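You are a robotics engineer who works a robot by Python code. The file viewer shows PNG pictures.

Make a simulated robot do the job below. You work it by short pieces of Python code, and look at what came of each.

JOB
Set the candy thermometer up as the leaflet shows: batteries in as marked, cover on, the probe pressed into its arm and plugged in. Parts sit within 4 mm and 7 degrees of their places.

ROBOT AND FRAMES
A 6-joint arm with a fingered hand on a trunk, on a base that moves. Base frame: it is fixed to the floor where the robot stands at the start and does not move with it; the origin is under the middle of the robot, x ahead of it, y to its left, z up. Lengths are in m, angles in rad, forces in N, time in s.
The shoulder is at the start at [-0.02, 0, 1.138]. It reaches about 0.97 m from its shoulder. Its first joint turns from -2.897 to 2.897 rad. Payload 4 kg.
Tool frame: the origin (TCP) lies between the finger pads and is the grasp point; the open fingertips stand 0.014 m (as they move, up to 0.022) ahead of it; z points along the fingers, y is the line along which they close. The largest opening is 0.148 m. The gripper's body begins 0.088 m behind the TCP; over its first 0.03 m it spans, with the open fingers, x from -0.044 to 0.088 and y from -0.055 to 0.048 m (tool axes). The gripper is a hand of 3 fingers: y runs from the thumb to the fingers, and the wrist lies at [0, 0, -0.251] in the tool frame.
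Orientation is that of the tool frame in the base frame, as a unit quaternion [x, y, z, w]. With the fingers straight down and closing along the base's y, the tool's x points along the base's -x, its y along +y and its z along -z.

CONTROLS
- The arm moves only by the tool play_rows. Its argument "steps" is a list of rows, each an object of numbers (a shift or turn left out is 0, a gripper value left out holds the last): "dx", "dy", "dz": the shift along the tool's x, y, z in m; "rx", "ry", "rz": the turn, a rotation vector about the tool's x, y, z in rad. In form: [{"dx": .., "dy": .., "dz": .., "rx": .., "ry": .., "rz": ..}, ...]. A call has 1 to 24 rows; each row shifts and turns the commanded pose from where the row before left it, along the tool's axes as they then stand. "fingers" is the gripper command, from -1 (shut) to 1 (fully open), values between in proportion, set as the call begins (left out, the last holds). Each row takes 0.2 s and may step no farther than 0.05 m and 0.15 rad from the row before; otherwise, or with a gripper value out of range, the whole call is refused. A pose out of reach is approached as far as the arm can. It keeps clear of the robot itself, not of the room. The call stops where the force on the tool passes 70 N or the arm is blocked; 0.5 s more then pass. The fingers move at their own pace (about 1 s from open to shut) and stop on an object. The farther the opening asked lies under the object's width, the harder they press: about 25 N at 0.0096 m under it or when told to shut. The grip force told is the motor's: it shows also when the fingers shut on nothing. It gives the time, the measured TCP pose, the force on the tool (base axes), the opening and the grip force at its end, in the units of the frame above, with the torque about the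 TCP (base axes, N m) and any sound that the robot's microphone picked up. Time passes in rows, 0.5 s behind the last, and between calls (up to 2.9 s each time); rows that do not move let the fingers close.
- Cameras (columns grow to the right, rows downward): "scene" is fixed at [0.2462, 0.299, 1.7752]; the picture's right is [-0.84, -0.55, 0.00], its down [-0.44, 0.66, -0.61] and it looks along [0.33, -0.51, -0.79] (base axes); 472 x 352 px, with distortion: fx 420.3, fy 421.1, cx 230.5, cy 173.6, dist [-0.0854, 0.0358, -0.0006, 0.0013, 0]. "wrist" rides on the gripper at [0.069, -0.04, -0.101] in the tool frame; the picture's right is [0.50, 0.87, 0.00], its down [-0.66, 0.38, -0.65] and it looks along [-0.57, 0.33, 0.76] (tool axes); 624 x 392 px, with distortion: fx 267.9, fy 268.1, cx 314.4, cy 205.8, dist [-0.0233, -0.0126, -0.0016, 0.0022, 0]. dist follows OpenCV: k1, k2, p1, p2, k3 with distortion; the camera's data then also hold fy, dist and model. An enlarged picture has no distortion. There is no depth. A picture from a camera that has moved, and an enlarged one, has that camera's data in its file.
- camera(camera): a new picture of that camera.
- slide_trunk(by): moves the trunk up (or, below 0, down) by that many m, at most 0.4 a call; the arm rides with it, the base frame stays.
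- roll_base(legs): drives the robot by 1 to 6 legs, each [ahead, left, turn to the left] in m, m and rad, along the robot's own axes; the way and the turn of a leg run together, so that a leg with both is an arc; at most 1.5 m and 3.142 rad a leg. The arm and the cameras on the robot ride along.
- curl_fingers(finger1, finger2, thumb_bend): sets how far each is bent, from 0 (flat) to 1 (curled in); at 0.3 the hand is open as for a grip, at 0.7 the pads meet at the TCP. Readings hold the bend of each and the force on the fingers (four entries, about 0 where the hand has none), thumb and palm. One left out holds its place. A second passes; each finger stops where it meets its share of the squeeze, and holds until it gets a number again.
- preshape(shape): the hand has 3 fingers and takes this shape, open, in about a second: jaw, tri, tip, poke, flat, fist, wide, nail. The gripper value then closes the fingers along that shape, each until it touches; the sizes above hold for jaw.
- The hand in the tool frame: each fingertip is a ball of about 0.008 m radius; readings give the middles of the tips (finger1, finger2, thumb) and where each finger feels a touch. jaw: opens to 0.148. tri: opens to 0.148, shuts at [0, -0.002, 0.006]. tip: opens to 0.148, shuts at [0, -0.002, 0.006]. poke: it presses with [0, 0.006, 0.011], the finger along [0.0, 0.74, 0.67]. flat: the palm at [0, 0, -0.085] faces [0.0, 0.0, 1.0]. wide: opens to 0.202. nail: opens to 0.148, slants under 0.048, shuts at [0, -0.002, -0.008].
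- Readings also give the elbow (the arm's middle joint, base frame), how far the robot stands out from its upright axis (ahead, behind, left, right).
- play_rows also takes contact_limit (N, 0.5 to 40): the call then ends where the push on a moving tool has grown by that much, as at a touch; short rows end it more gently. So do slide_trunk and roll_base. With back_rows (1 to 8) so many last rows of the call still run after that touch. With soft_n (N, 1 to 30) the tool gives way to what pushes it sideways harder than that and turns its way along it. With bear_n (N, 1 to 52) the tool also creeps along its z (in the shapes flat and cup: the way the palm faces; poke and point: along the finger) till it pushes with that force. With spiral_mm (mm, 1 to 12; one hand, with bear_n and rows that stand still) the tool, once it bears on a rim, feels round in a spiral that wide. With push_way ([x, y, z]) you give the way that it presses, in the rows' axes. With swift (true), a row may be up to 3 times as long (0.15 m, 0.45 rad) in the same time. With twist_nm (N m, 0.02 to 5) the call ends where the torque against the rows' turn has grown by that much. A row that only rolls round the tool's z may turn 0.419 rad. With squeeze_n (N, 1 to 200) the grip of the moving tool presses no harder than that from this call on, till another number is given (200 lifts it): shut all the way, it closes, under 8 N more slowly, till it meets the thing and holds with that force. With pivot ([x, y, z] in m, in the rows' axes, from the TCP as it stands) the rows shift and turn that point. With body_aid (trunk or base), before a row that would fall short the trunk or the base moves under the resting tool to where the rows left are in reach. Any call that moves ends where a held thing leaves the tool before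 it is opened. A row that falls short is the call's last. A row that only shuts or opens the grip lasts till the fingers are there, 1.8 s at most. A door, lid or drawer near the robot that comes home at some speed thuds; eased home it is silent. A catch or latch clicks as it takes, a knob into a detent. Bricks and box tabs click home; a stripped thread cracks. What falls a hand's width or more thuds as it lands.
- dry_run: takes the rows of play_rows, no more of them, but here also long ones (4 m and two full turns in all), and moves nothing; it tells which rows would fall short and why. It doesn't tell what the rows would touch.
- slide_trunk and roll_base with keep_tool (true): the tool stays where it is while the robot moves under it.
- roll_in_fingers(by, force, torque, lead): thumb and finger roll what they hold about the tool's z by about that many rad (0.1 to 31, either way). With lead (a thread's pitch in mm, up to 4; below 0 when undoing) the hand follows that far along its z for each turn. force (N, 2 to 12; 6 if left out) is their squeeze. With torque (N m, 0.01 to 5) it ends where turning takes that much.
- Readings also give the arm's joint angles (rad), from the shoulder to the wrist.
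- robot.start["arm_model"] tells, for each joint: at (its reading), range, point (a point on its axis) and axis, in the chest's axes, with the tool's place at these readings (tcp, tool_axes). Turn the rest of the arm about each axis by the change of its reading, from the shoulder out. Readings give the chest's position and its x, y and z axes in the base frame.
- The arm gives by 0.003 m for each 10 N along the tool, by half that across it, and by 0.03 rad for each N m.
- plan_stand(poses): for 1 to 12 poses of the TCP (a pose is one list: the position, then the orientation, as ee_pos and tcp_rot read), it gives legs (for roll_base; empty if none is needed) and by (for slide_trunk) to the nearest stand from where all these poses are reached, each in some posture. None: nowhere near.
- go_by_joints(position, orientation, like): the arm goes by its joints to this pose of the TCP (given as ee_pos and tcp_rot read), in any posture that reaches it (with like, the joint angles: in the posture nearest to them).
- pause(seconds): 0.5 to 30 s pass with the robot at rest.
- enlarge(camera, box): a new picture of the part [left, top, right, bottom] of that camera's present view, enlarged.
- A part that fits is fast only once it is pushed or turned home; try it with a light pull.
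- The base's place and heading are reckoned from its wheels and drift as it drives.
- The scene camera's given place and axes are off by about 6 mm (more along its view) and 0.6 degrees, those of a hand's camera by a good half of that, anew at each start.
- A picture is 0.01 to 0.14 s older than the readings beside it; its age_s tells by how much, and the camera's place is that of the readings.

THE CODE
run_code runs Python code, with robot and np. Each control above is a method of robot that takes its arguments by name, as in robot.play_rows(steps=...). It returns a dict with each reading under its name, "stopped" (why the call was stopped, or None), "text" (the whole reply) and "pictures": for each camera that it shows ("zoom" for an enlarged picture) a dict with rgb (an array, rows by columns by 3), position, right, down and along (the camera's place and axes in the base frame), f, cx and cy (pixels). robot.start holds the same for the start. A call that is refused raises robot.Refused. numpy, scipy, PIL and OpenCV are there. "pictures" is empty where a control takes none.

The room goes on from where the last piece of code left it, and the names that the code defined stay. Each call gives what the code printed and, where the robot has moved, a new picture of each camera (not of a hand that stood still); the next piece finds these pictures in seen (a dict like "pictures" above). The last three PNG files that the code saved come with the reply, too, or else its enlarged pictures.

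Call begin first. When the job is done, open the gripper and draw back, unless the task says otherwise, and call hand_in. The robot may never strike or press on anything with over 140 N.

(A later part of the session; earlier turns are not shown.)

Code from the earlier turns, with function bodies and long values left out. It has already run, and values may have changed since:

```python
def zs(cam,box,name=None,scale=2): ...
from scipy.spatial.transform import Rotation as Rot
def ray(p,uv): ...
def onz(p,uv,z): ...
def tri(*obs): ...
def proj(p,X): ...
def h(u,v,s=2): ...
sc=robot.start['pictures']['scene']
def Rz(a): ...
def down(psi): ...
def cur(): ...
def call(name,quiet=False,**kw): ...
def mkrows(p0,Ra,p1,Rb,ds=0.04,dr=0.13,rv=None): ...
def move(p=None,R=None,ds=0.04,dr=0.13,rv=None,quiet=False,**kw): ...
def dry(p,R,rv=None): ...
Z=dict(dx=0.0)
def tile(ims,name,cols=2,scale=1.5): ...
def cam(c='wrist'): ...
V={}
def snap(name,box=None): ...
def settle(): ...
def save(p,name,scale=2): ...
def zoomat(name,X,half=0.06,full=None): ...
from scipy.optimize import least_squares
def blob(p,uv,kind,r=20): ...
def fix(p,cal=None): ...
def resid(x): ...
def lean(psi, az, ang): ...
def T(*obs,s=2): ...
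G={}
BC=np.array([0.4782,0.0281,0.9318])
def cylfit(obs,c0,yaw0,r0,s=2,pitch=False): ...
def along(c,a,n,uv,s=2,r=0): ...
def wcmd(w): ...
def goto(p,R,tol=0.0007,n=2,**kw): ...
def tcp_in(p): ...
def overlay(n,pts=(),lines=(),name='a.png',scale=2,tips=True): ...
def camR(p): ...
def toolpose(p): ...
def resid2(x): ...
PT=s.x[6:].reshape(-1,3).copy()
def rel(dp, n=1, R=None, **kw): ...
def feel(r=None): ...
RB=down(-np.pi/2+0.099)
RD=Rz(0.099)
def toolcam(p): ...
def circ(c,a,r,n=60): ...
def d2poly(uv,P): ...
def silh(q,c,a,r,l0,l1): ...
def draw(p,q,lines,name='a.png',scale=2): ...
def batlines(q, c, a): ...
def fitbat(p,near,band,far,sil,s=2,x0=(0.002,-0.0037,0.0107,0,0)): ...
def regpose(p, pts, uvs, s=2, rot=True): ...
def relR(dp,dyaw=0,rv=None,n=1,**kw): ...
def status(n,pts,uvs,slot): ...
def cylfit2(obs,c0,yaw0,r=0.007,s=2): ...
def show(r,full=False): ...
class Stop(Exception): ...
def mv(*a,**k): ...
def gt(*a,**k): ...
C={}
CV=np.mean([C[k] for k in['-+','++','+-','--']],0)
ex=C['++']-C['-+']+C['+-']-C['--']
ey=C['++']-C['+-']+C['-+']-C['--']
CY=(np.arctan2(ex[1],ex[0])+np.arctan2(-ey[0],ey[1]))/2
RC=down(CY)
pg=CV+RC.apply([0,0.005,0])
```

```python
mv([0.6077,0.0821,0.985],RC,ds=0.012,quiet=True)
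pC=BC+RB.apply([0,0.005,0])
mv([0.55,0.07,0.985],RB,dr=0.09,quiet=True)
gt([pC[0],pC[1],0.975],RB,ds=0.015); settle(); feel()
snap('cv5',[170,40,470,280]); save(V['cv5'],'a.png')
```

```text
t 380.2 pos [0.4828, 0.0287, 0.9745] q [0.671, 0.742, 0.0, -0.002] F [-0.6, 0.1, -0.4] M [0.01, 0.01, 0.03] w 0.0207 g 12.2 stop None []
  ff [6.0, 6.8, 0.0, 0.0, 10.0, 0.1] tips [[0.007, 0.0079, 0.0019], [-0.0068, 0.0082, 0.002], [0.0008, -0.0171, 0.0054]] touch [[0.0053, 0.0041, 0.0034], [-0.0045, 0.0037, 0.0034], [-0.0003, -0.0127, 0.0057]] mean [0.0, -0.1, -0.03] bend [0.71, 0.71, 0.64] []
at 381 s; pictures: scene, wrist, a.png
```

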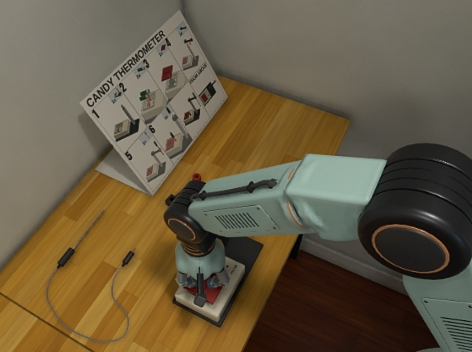

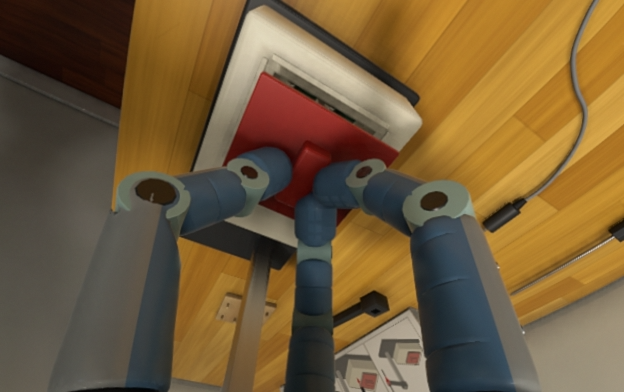

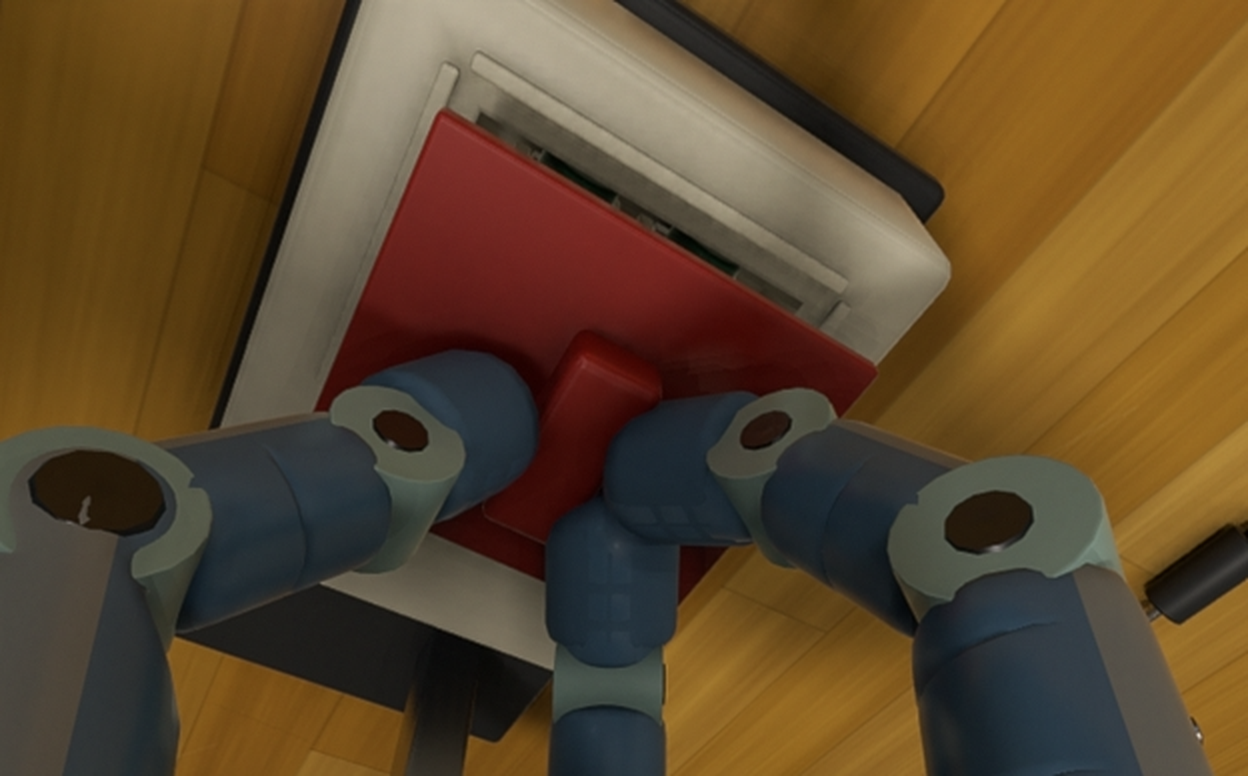

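```python
def fitcover(p,nl,nr,left,far,right,s=2):
    q=toolcam(p)
    def cor(x): return np.array(x[:3])+Rot.from_rotvec(x[3:]).apply([[.0301,-.0343,0],[.0301,.0343,0],[-.0301,.0343,0],[-.0301,-.0343,0]])
    def f(x):
        P=proj(q,cor(x)); o=list(P[0]-h(*nl,s))+list(P[1]-h(*nr,s))
        for pts,(i,j) in((right,(1,2)),(far,(2,3)),(left,(3,0))):
            d=P[j]-P[i]; d/=np.linalg.norm(d); o+=[d[0]*(h(*uv,s)[1]-P[i][1])-d[1]*(h(*uv,s)[0]-P[i][0]) for uv in pts]
        return np.array(o)
    r=least_squares(f,[0,-.005,.014,0,0,0],x_scale=[.001]*3+[.02]*3); print(r.x,r.fun.round(1)); return r.x
xc=fitcover(V['cv5'],(442,114),(877,375),[(379,262),(315,410)],[(432,533),(545,582)],[(842,417),(725,549),(679,604)])
RC0=BC+RD.apply([0,-0.0003,0])
def cstatus(n,pts,uvs):
    dx=regpose(V[n],pts,uvs); tp,tR=toolpose(V[n]); Rd=RD*Rz(dx[3])
    m=np.mean(pts,0); ctr=Rz(dx[3]).apply(RC0-m)+m+dx[:3]
    e=Rd.inv().apply(tp+tR.apply(xc[:3])-ctr); rot=((tR*Rot.from_rotvec(xc[3:]))*(Rd*down(-np.pi/2)).inv()).as_rotvec()
    print('cover rel (mm)',e*1000,'rot',rot); return e,rot
e,rot=cstatus('cv5',[G['c1'],G['c2'],G['rail+y a'],G['rail+y b'],G['rail-x a']],[(481,112),(803,303),(479,61),(842,285),(450,69)])
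```

```text
[ 0.0006 -0.0046  0.0125 -0.02   -0.0272  0.0061] [-0.  -0.1  0.2  0.2 -0.3  0.3 -0.4  0.1  0.1  0.1 -0.3]
reg [-0.0004 -0.0007  0.0008  0.0027] [ 0.6  1.3 -0.7 -0.6 -1.4 -0.   0.4  0.4  1.  -1.1  0.1  0.4]
cover rel (mm) [-0.4653  1.7175 30.0644] rot [-0.0231 -0.0198 -0.0062]
at 381 s; pictures: none, as the robot has not moved
```

```python
relR(RD.apply([0.0007,-0.002,-0.012]),rv=-rot,n=4)
rel([0,0,-0.010],6,contact_limit=2.5); settle()
snap('cv6',[170,40,470,280]); save(V['cv6'],'a.png')
```

```text
t 381.7 pos [0.4846, 0.0271, 0.9631] q [0.67, 0.742, 0.003, -0.016] F [-0.6, 0.5, -0.7] M [0.03, 0.01, 0.01] w 0.0207 g 12.2 stop None []
t 383.2 pos [0.4842, 0.0274, 0.9526] q [0.67, 0.742, 0.003, -0.016] F [-0.4, -0.1, -1.2] M [0.04, 0.01, 0.0] w 0.0207 g 12.1 stop None []
at 384 s; pictures: scene, wrist, a.png
```

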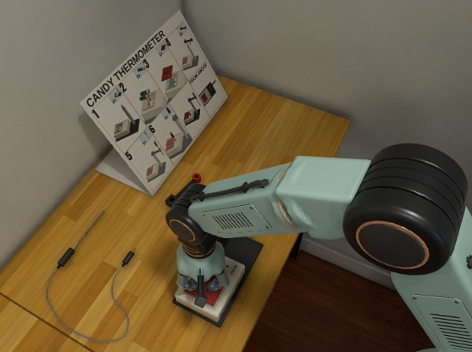

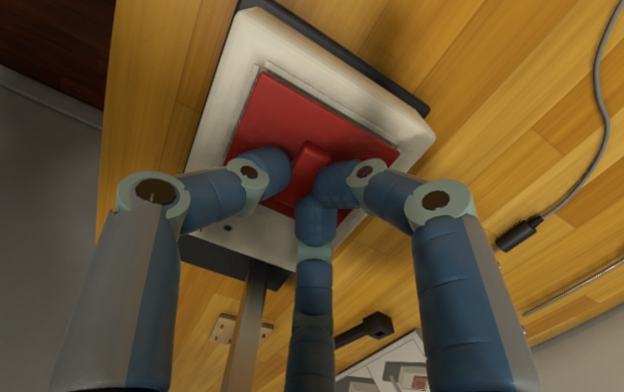

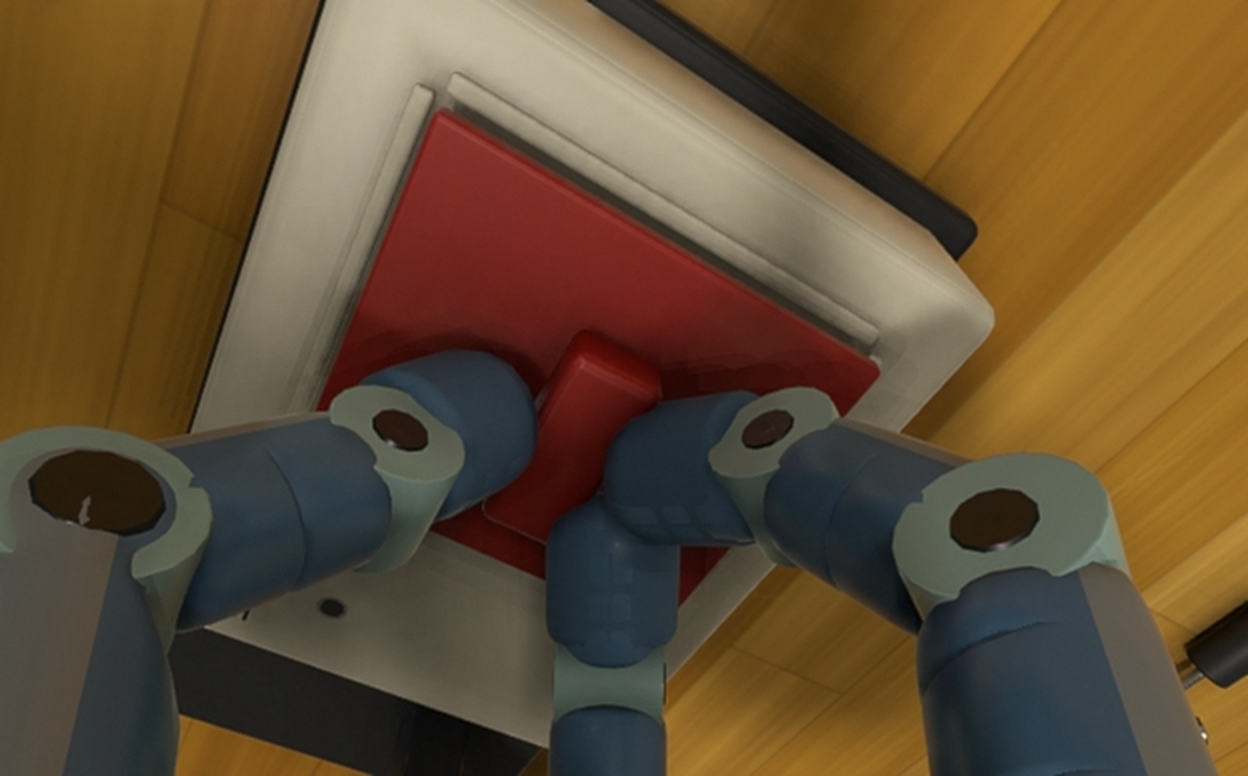

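```python
e,rot=cstatus('cv6',[PT[0],G['rail+y a'],G['rail+y b'],G['rail-x a']],[(332,608),(457,82),(873,338),(424,93)])
```

```text
reg [-0.0006 -0.0017  0.0009 -0.0017] [ 0.2  0.3 -1.2  1.  -0.3  0.   1.3 -1.3 -0.1  0.4]
cover rel (mm) [0.5252 0.4818 8.2993] rot [ 0.0013 -0.0041 -0.0021]
at 384 s; pictures: none, as the robot has not moved
```

```python
rel(RD.apply([-0.0004,-0.0004,-0.002]),2)
r=rel([0,0,-0.008],10,contact_limit=3)
snap('cv7',[170,40,470,280])
for i in range(4):
    r=rel([0,0,-0.0015],3,contact_limit=15); 
    if r['stopped'] or r['ft_force'][2]>9 or 'heard' in r['text']: break
feel()
snap('cv8',[170,40,470,280]); save(V['cv7'],'a.png'); save(V['cv8'],'b.png')
```

```text
t 384.5 pos [0.4834, 0.0286, 0.9501] q [0.67, 0.742, 0.003, -0.016] F [-0.4, 0.3, 0.6] M [0.03, 0.0, -0.02] w 0.0207 g 12.1 stop None []
t 386.0 pos [0.4844, 0.0261, 0.9485] q [0.67, 0.742, 0.002, -0.016] F [1.7, -1.3, -0.2] M [-0.02, 0.09, 0.03] w 0.0207 g 12.5 stop stopped in row 5: the force on the tool changed by as much as was asked; the commanded pose now lies on the row's line, as far along as the tool got ['heard: snap']
t 386.8 pos [0.4844, 0.0261, 0.9484] q [0.67, 0.742, 0.002, -0.016] F [-0.2, -0.2, 3.2] M [-0.03, 0.07, 0.04] w 0.0207 g 12.3 stop None []
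t 387.6 pos [0.4843, 0.0261, 0.9483] q [0.67, 0.742, 0.002, -0.016] F [0.5, 0.6, 6.8] M [-0.08, 0.08, -0.01] w 0.0211 g 11.9 stop None []
t 388.4 pos [0.4842, 0.026, 0.9481] q [0.67, 0.742, 0.002, -0.016] F [-0.9, 0.3, 10.4] M [-0.02, 0.2, -0.01] w 0.0216 g 11.7 stop None []
  ff [7.3, 7.5, 0.1, 0.0, 17.7, 0.1] tips [[0.0068, 0.0079, 0.0], [-0.0058, 0.0079, 0.0024], [0.0008, -0.0171, 0.0054]] touch [[0.0047, 0.0042, 0.0047], [-0.0049, 0.0038, 0.0039], [-0.0017, -0.0152, 0.009]] mean None bend [0.71, 0.71, 0.64] []
at 388 s; pictures: scene, wrist, a.png, b.png
```

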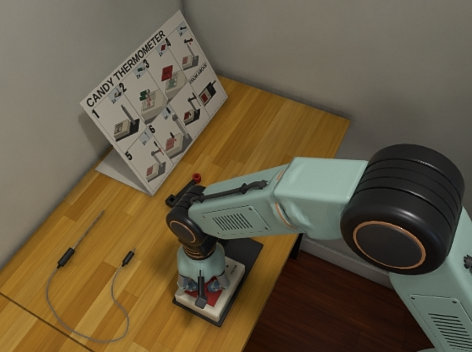

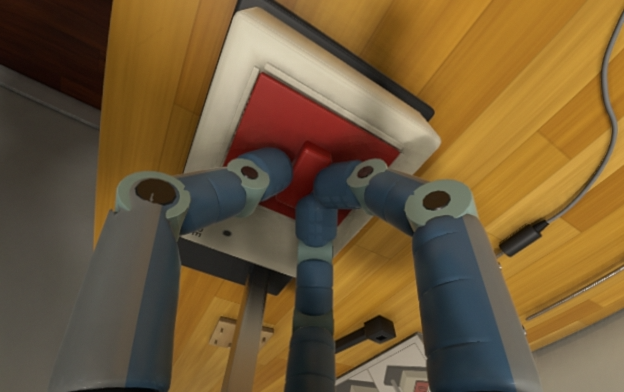

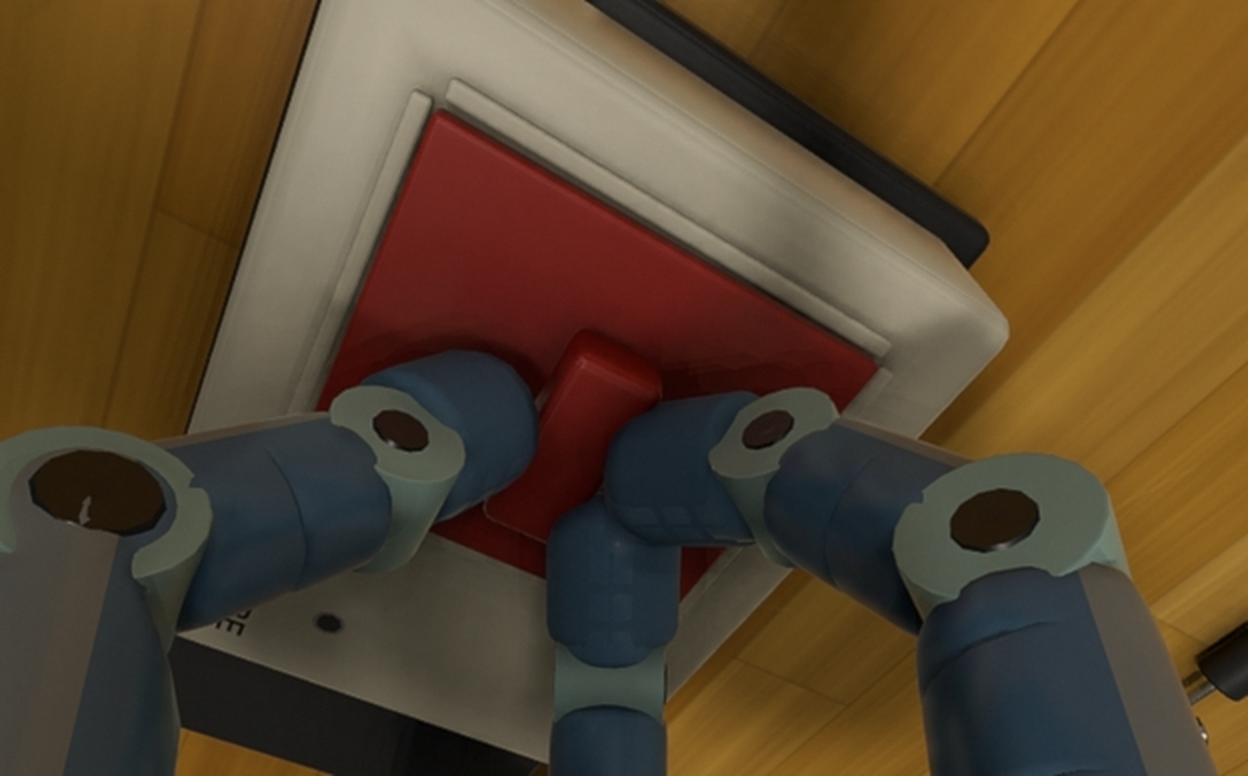

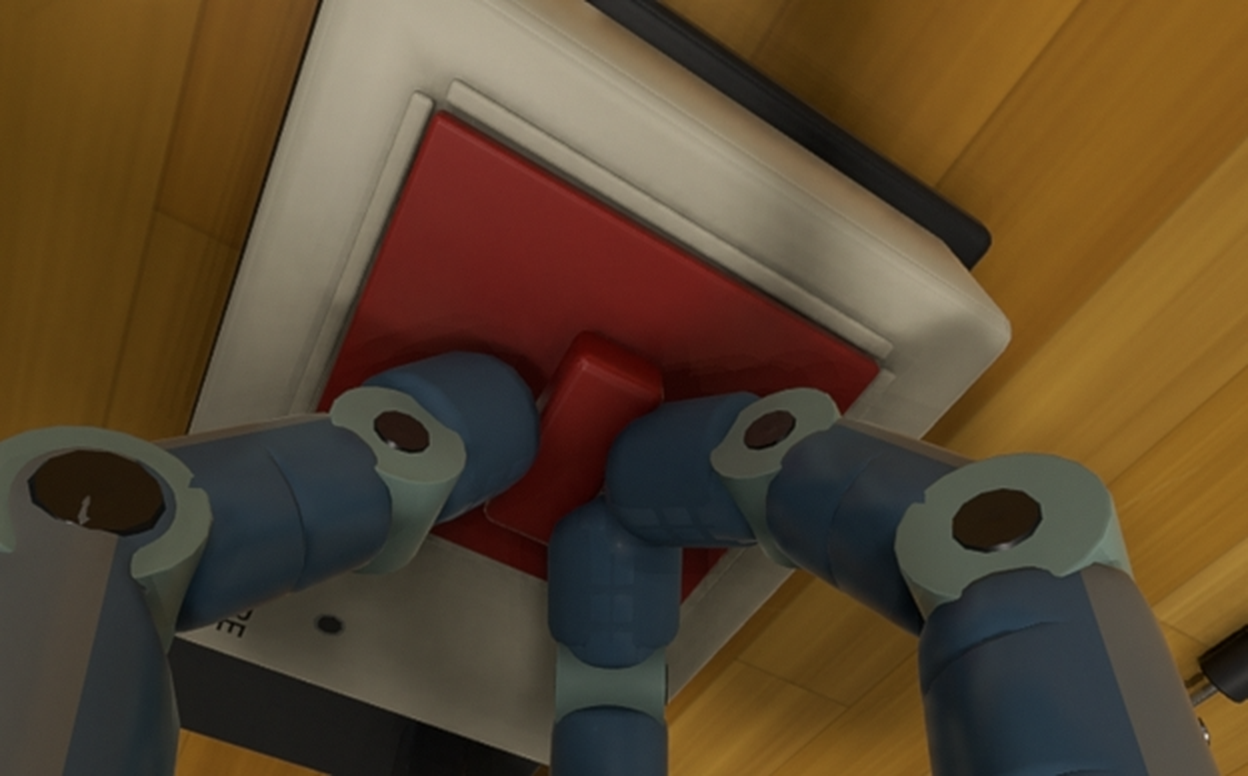

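```python
rel([0,0,0.0045],2)
call('play_rows',steps=[Z]*2+[dict(dz=-0.0007)]*3,fingers=wcmd(0.032),squeeze_n=200); feel()
rel([0,0,0.03],5)
mv([0.47,0.05,1.02],RB,fingers=0.6); settle(); zoomat('s0',BC,0.055)
mv([0.47,0.05,1.02],down(-2.8),quiet=True); settle(); zoomat('s1',BC,0.055)
save(V['s0'],'a.png');save(V['s1'],'b.png')
```

```text
t 389.0 pos [0.4842, 0.0261, 0.9484] q [0.67, 0.742, 0.002, -0.016] F [0.2, -1.3, -0.1] M [-0.02, 0.03, 0.02] w 0.0215 g 11.8 stop None []
t 391.1 pos [0.4832, 0.0265, 0.9501] q [0.67, 0.742, 0.003, -0.015] F [-0.9, -0.4, 0.2] M [-0.02, 0.01, 0.02] w 0.031 g 0.3 stop None []
  ff [0.0, 0.0, 0.0, 0.0, 0.0, 0.0] tips [[0.0181, 0.0114, 0.0048], [-0.0174, 0.011, 0.0049], [-0.0001, -0.0227, 0.0065]] touch None mean None bend [0.63, 0.63, 0.61] []
t 392.5 pos [0.484, 0.0268, 0.9801] q [0.67, 0.742, 0.003, -0.015] F [0.5, -0.8, 0.0] M [0.03, 0.03, -0.01] w 0.0334 g 0.0 stop None []
t 393.4 pos [0.4693, 0.052, 1.0187] q [0.671, 0.742, 0.001, -0.001] F [-0.5, 0.0, 0.0] M [0.02, 0.04, 0.03] w 0.1108 g 0.1 stop None []
at 397 s; pictures: scene, wrist, a.png, b.png
```

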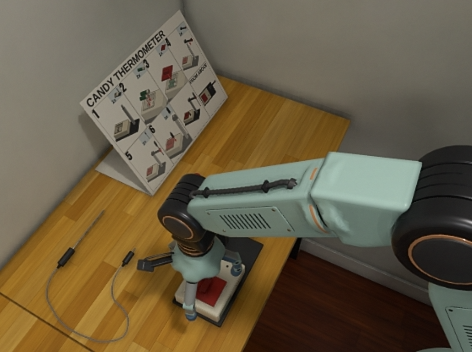

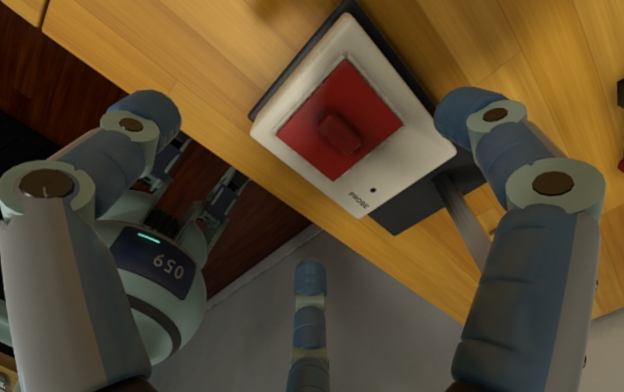

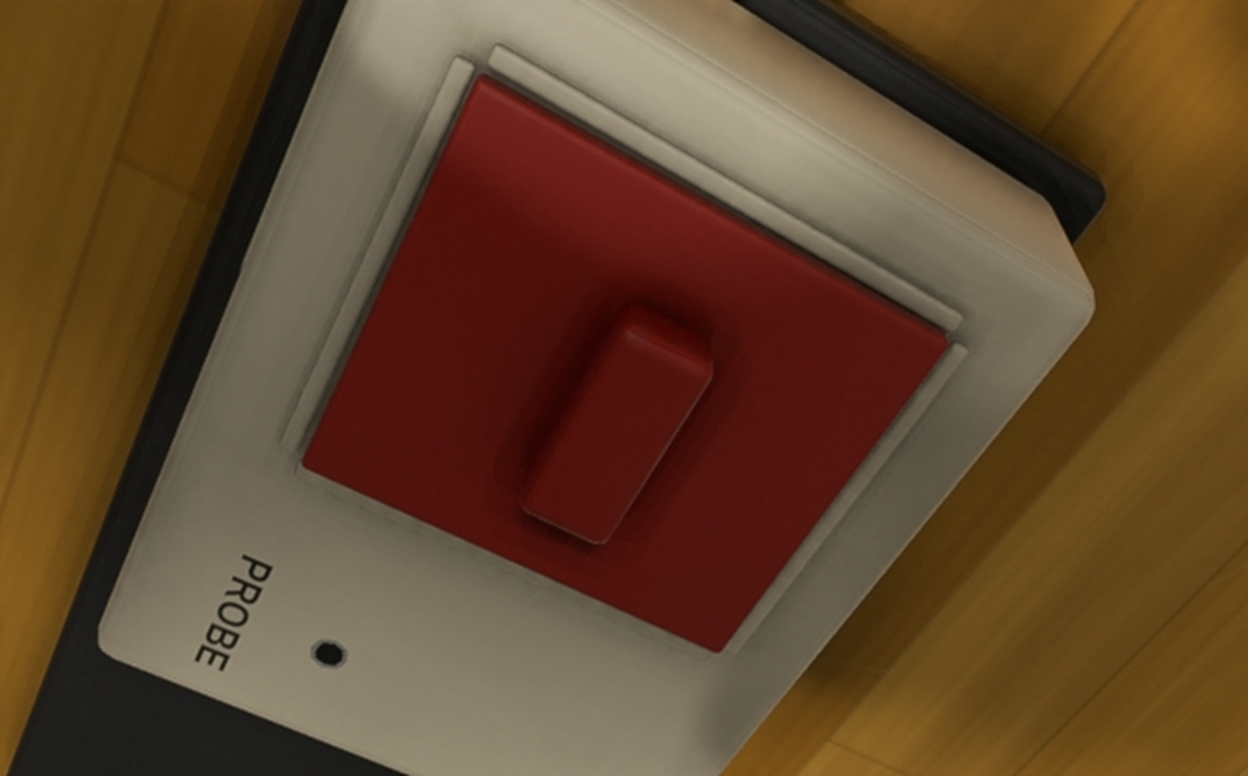

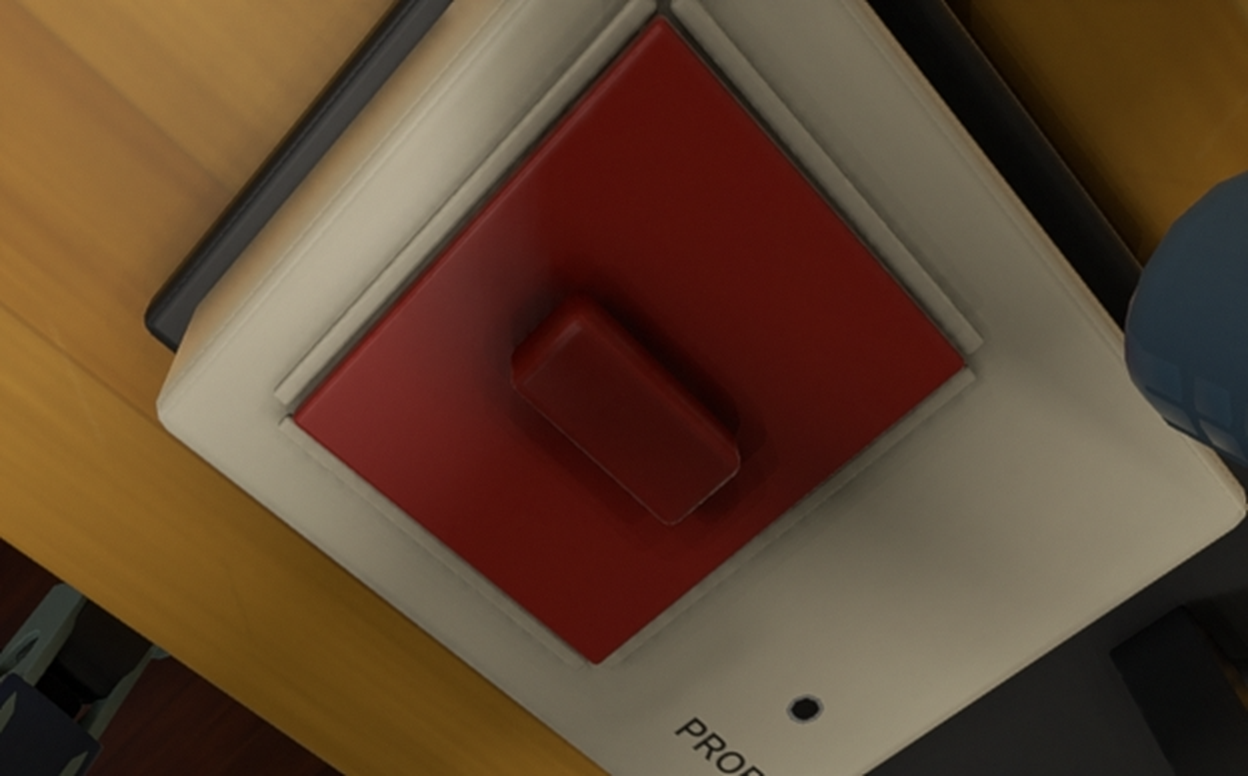

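```python
PO=np.array([0.517,-0.097,1.075])
mv([0.47,0.05,1.135],down(-2.8),quiet=True)
for i,psi in enumerate([-3.2,-1.5,0.1]):
    mv([0.517,-0.097,1.135],down(psi),fingers=0.0); settle(); zoomat('po%d'%i,PO-[0,0,0.01],0.025)
tile([V['po%d'%i] for i in range(3)],'a.png',scale=1.5)
```

```text
t 399.4 pos [0.518, -0.0983, 1.1349] q [1.0, -0.03, -0.003, -0.001] F [0.3, -0.2, -0.4] M [-0.01, -0.04, -0.01] w 0.067 g 0.0 stop None []
t 403.2 pos [0.5184, -0.096, 1.1343] q [0.68, 0.734, 0.002, 0.001] F [-0.3, 0.4, 0.2] M [-0.02, 0.0, 0.03] w 0.0735 g 0.1 stop None []
t 406.7 pos [0.5172, -0.0981, 1.1347] q [-0.049, 0.999, 0.002, -0.001] F [0.3, -0.7, -0.4] M [0.0, 0.01, 0.02] w 0.0735 g 0.1 stop None []
at 407 s; pictures: scene, wrist, a.png
```

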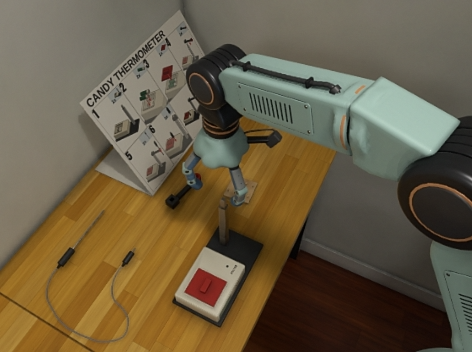

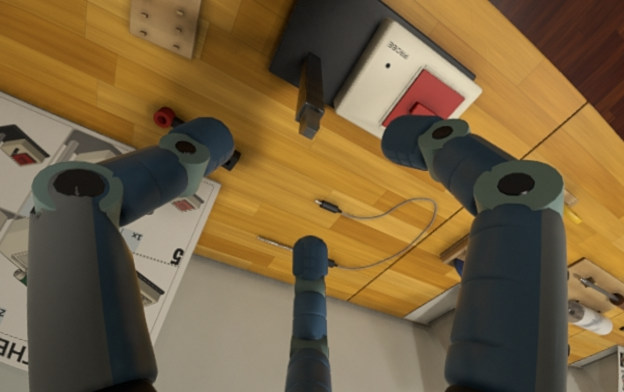

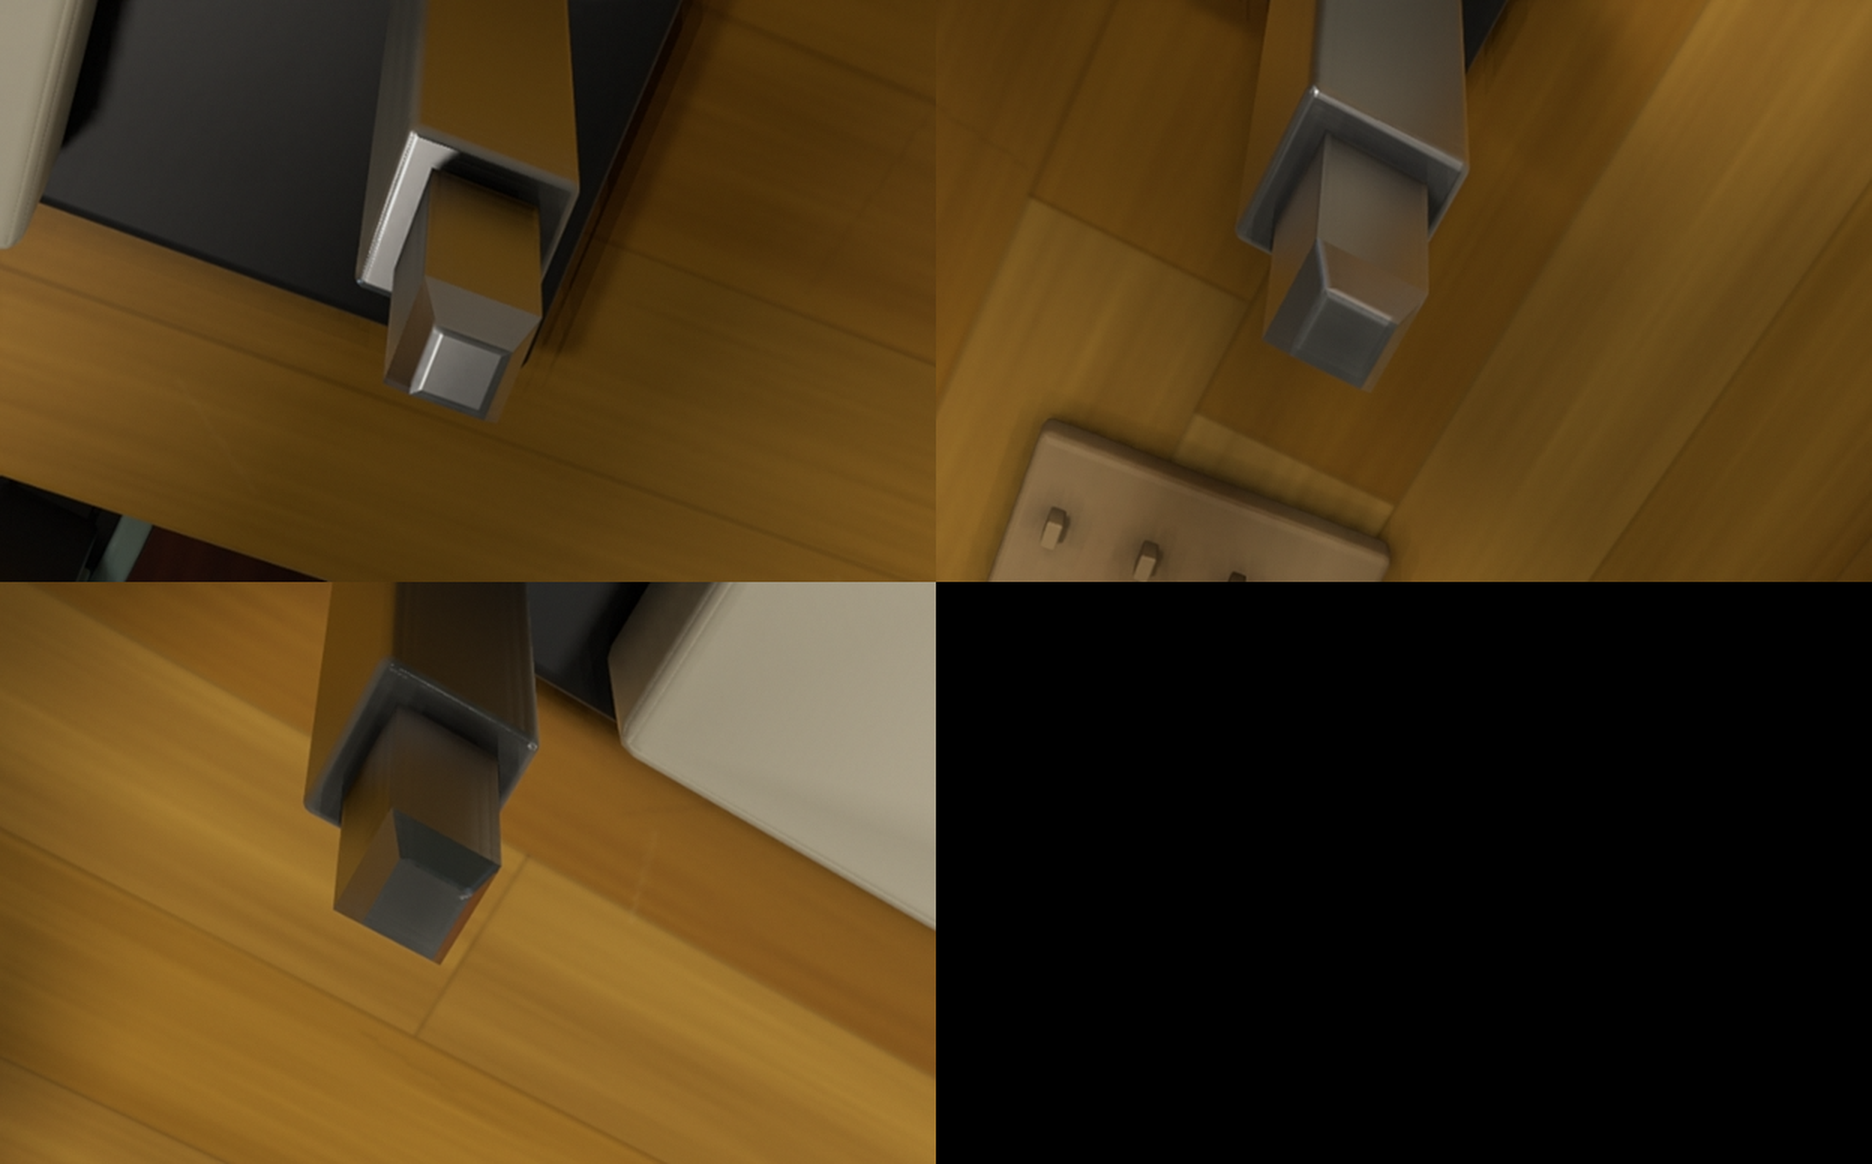

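```python
PP={}
for k,o in {'top':[('po0',(458,373)),('po1',(409,337)),('po2',(417,325))],'s++':[('po0',(415,132)),('po1',(530,165))],'s-+':[('po0',(358,282)),('po1',(378,91)),('po2',(536,164))],'s--':[('po1',(302,234)),('po2',(391,79))],'s+-':[('po0',(577,188)),('po2',(305,222))],
 't++':[('po0',(425,278)),('po1',(492,293))],'t-+':[('po0',(385,381)),('po1',(381,240)),('po2',(500,283))],'t--':[('po1',(329,339)),('po2',(394,227))],'t+-':[('po0',(541,317)),('po2',(334,326))]}.items():
    PP[k],e=T(*o,s=1.5); print(k,PP[k],e,RD.inv().apply(PP[k]-PP['top'])*1000)
w=cam()
print('leaf TL',tri((fix(w),(147,326)),(sc,(80,103))),'BL',tri((fix(w),(221,184)),(sc,(152,195))))
AR=np.array([0.688,-0.168,0.893])
mv([0.63,-0.16,1.13],down(-0.3),fingers=-0.2,quiet=True)
mv([0.66,-0.17,1.02],down(-0.3)); settle(); zoomat('ar0',AR,0.06); save(V['ar0'],'a.png')
mv([0.665,-0.17,1.02],down(-2.0)); settle(); zoomat('ar1',AR,0.065); save(V['ar1'],'b.png')
```

```text
top [ 0.5155 -0.0991  1.0781] [0.0006 0.0015 0.002 ] [0. 0. 0.]
s++ [ 0.521  -0.091   1.0497] [0.0003 0.0003] [  6.2388   7.5334 -28.3694]
s-+ [ 0.5075 -0.0926  1.0521] [0.0005 0.0015 0.0019] [ -7.2597   7.3114 -26.0132]
s-- [ 0.5092 -0.1073  1.0512] [0.0017 0.0017] [ -7.0984  -7.505  -26.8915]
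s+- [ 0.5245 -0.1062  1.0532] [0.0009 0.0009] [  8.2504  -7.9825 -24.8916]
t++ [ 0.5188 -0.0938  1.0728] [0.0002 0.0002] [ 3.8055  4.9507 -5.3235]
t-+ [ 0.5103 -0.0949  1.0743] [0.0004 0.0015 0.0019] [-4.7558  4.675  -3.8054]
t-- [ 0.5118 -0.1046  1.0734] [0.0017 0.0017] [-4.2629 -5.0941 -4.7174]
t+- [ 0.5217 -0.1038  1.0759] [0.0009 0.0009] [ 5.6948 -5.3228 -2.2355]
leaf TL (array([ 0.98  , -0.1267,  1.044 ]), array([0.0203, 0.0203])) BL (array([ 0.7666, -0.1139,  0.8606]), array([0., 0.]))
t 409.4 pos [0.662, -0.17, 1.0187] q [0.149, 0.989, 0.0, 0.001] F [-1.2, -0.1, -0.7] M [0.01, -0.01, 0.03] w 0.0601 g 0.0 stop None []
t 413.1 pos [0.6637, -0.1703, 1.02] q [0.841, 0.541, -0.003, 0.0] F [0.1, -0.2, -0.6] M [-0.01, 0.01, -0.03] w 0.0601 g 0.0 stop None []
at 414 s; pictures: scene, wrist, a.png, b.png
```

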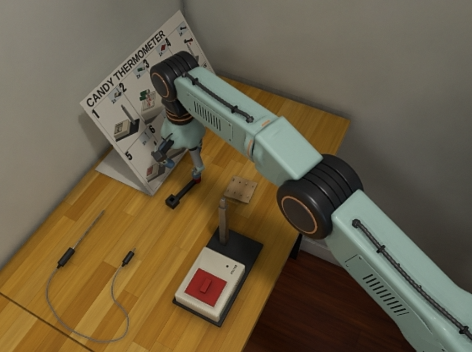

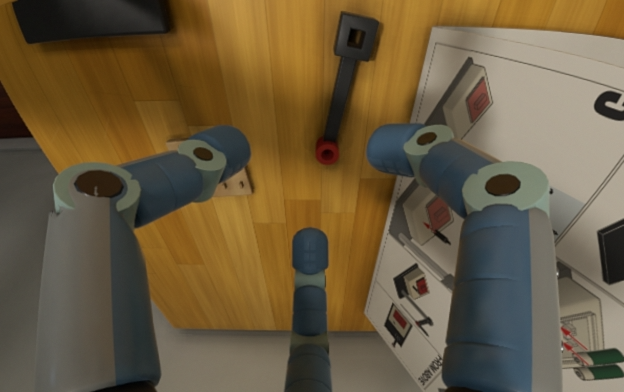

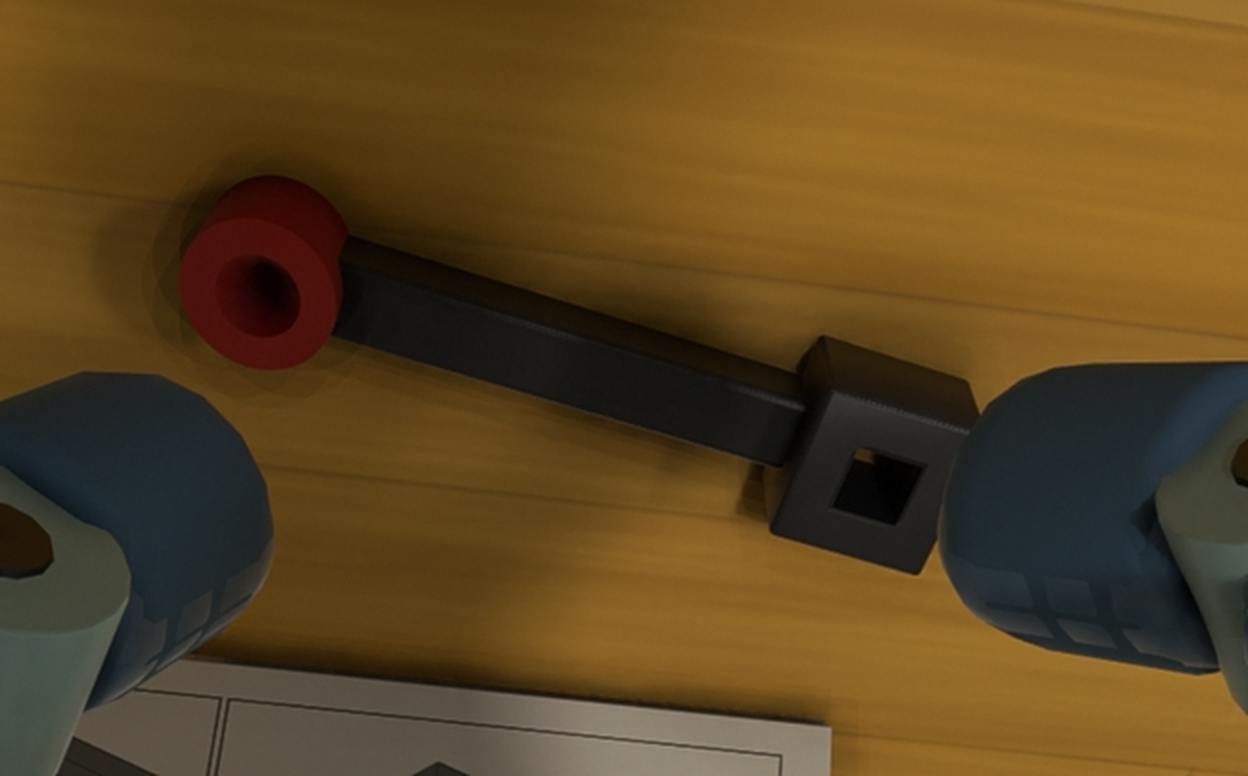

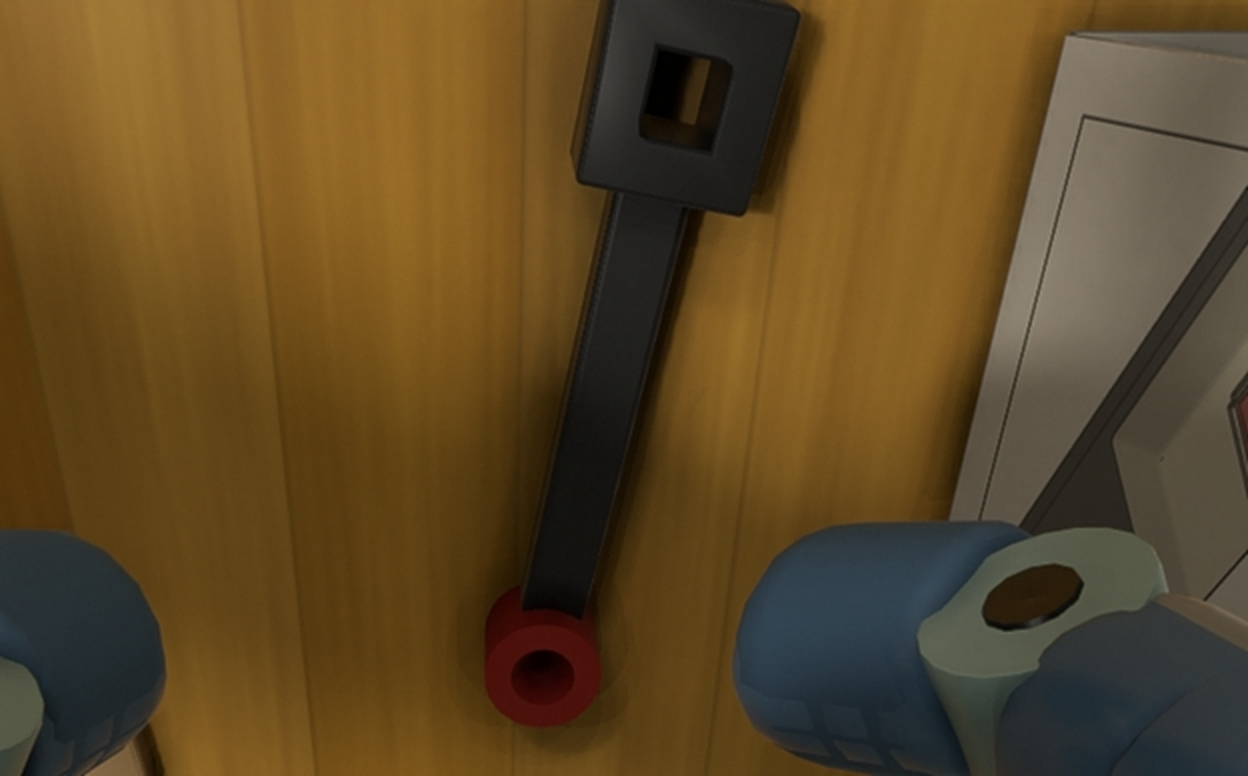

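```python
AP={}
for k,a,b in [('b--',(834,391),(581,181)),('b+-',(772,531),(745,214)),('b++',(918,573),(799,11)),('h--',(855,447),(638,140)),('h-+',(925,465),(654,44)),('h++',(897,524),(733,60)),('h+-',(832,507),(713,155)),('ring',(259,295),(543,676)),('bar-',(344,273),(524,608)),('bar+',(335,336),(584,618))]:
    AP[k],e=T(('ar0',a),('ar1',b)); print(k,AP[k],e)
HC=np.mean([AP[k] for k in['h--','h-+','h++','h+-']],0); d=HC-AP['ring']; AY=np.arctan2(-d[0],d[1]); print(HC,AY,np.linalg.norm(d[:2]))
for k in AP: print(k,Rz(-AY).apply(AP[k]-HC)*1000)
q=fix(V['ar0']); zt=AP['ring'][2]
print('ring od',np.linalg.norm(onz(q,h(181,288),zt)-onz(q,h(338,300),zt)),'id',np.linalg.norm(onz(q,h(216,292),zt)-onz(q,h(300,299),zt)))
print('bar bottom',[Rz(-AY).apply(onz(q,h(600,306),z)-HC)*1000 for z in (0.882,0.886,0.89)])
print('block bottom',[Rz(-AY).apply(onz(q,h(824,336),z)-HC)*1000 for z in (0.882,0.886)])
print('leaflet',T(('ar0',(831,727)),('ar1',(1067,35))))
```

```text
b-- [ 0.6772 -0.1371  0.9016] [0.0005 0.0005]
b+- [ 0.7024 -0.1392  0.8999] [0.0005 0.0005]
b++ [ 0.7042 -0.1141  0.8997] [0.0008 0.0008]
h-- [ 0.6848 -0.1313  0.9017] [0.0008 0.0008]
h-+ [ 0.6851 -0.1198  0.9014] [0.001 0.001]
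h++ [ 0.6964 -0.1205  0.9003] [0.0007 0.0007]
h+- [ 0.6956 -0.1318  0.9014] [0.0003 0.0003]
ring [ 0.6828 -0.2204  0.8991] [0.0006 0.0006]
bar- [ 0.6781 -0.2091  0.8953] [0.001 0.001]
bar+ [ 0.6891 -0.2101  0.8938] [0.0002 0.0002]
[ 0.6904 -0.1258  0.9012] -0.0812177762066453 0.09485429354242875
b-- [-12.2726 -12.3123   0.3919]
b+- [ 12.9659 -12.3912  -1.3338]
b++ [12.7887 12.8076 -1.5117]
h-- [-5.2363 -5.8609  0.4638]
h-+ [-5.8132  5.5621  0.2261]
h++ [ 5.4514  5.807  -0.9034]
h+- [ 5.5981 -5.5082  0.2135]
ring [ -0.     -94.8543  -2.0704]
bar- [ -5.5579 -83.962   -5.8577]
bar+ [  5.4558 -84.0846  -7.3717]
ring od 0.022093779771806224 id 0.011821121455163813
bar bottom [array([ -5.9829, -47.018 , -19.2034]), array([ -7.5299, -47.3807, -15.2034]), array([ -9.0768, -47.7433, -11.2034])]
block bottom [array([-11.9972, -12.4005, -19.2034]), array([-13.4413, -13.3553, -15.2034])]
leaflet (array([ 0.7473, -0.114 ,  0.8847]), array([0.0005, 0.0005]))
at 414 s; pictures: none, as the robot has not moved
```

```python
def plane(p,a,b):
    return np.cross(ray(p,a)[1],ray(p,b)[1])
q=fix(V['ar1'])
n1=plane(sc,(152,195),(80,103)); n2=plane(fix(V['ar0']),h(831,727),h(829,775))
w=fix(cam()); n3=plane(w,(433,28),(623,40))
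for n in(n2,n3):
    d=np.cross(n1,n); print(d/np.linalg.norm(d))
RA=down(-np.pi+AY)
pg=HC+RA.apply([0,0.0035,0])
mv([0.67,-0.13,1.02],RA,fingers=wcmd(0.042))
gt([pg[0],pg[1],0.96],RA); settle()
snap('ar2',[170,60,470,280]); overlay('ar2',lines=[[AP[k] for k in['h--','h-+','h++','h+-','h--']],[HC,AP['ring']]])
zs('scene',[120,110,240,220],'b.png');
```

```text
[0.5128 0.0407 0.8575]
[0.2861 0.1421 0.9476]
t 416.0 pos [0.6701, -0.131, 1.021] q [0.999, -0.041, 0.0, -0.002] F [-0.4, -0.2, 0.4] M [0.02, 0.01, -0.02] w 0.0407 g 0.0 stop None []
t 418.0 pos [0.6875, -0.1303, 0.9611] q [0.999, -0.039, 0.002, 0.001] F [0.3, -0.4, 0.9] M [0.0, -0.03, -0.01] w 0.0407 g 0.0 stop None []
at 419 s; pictures: scene, wrist, a.png, b.png
```

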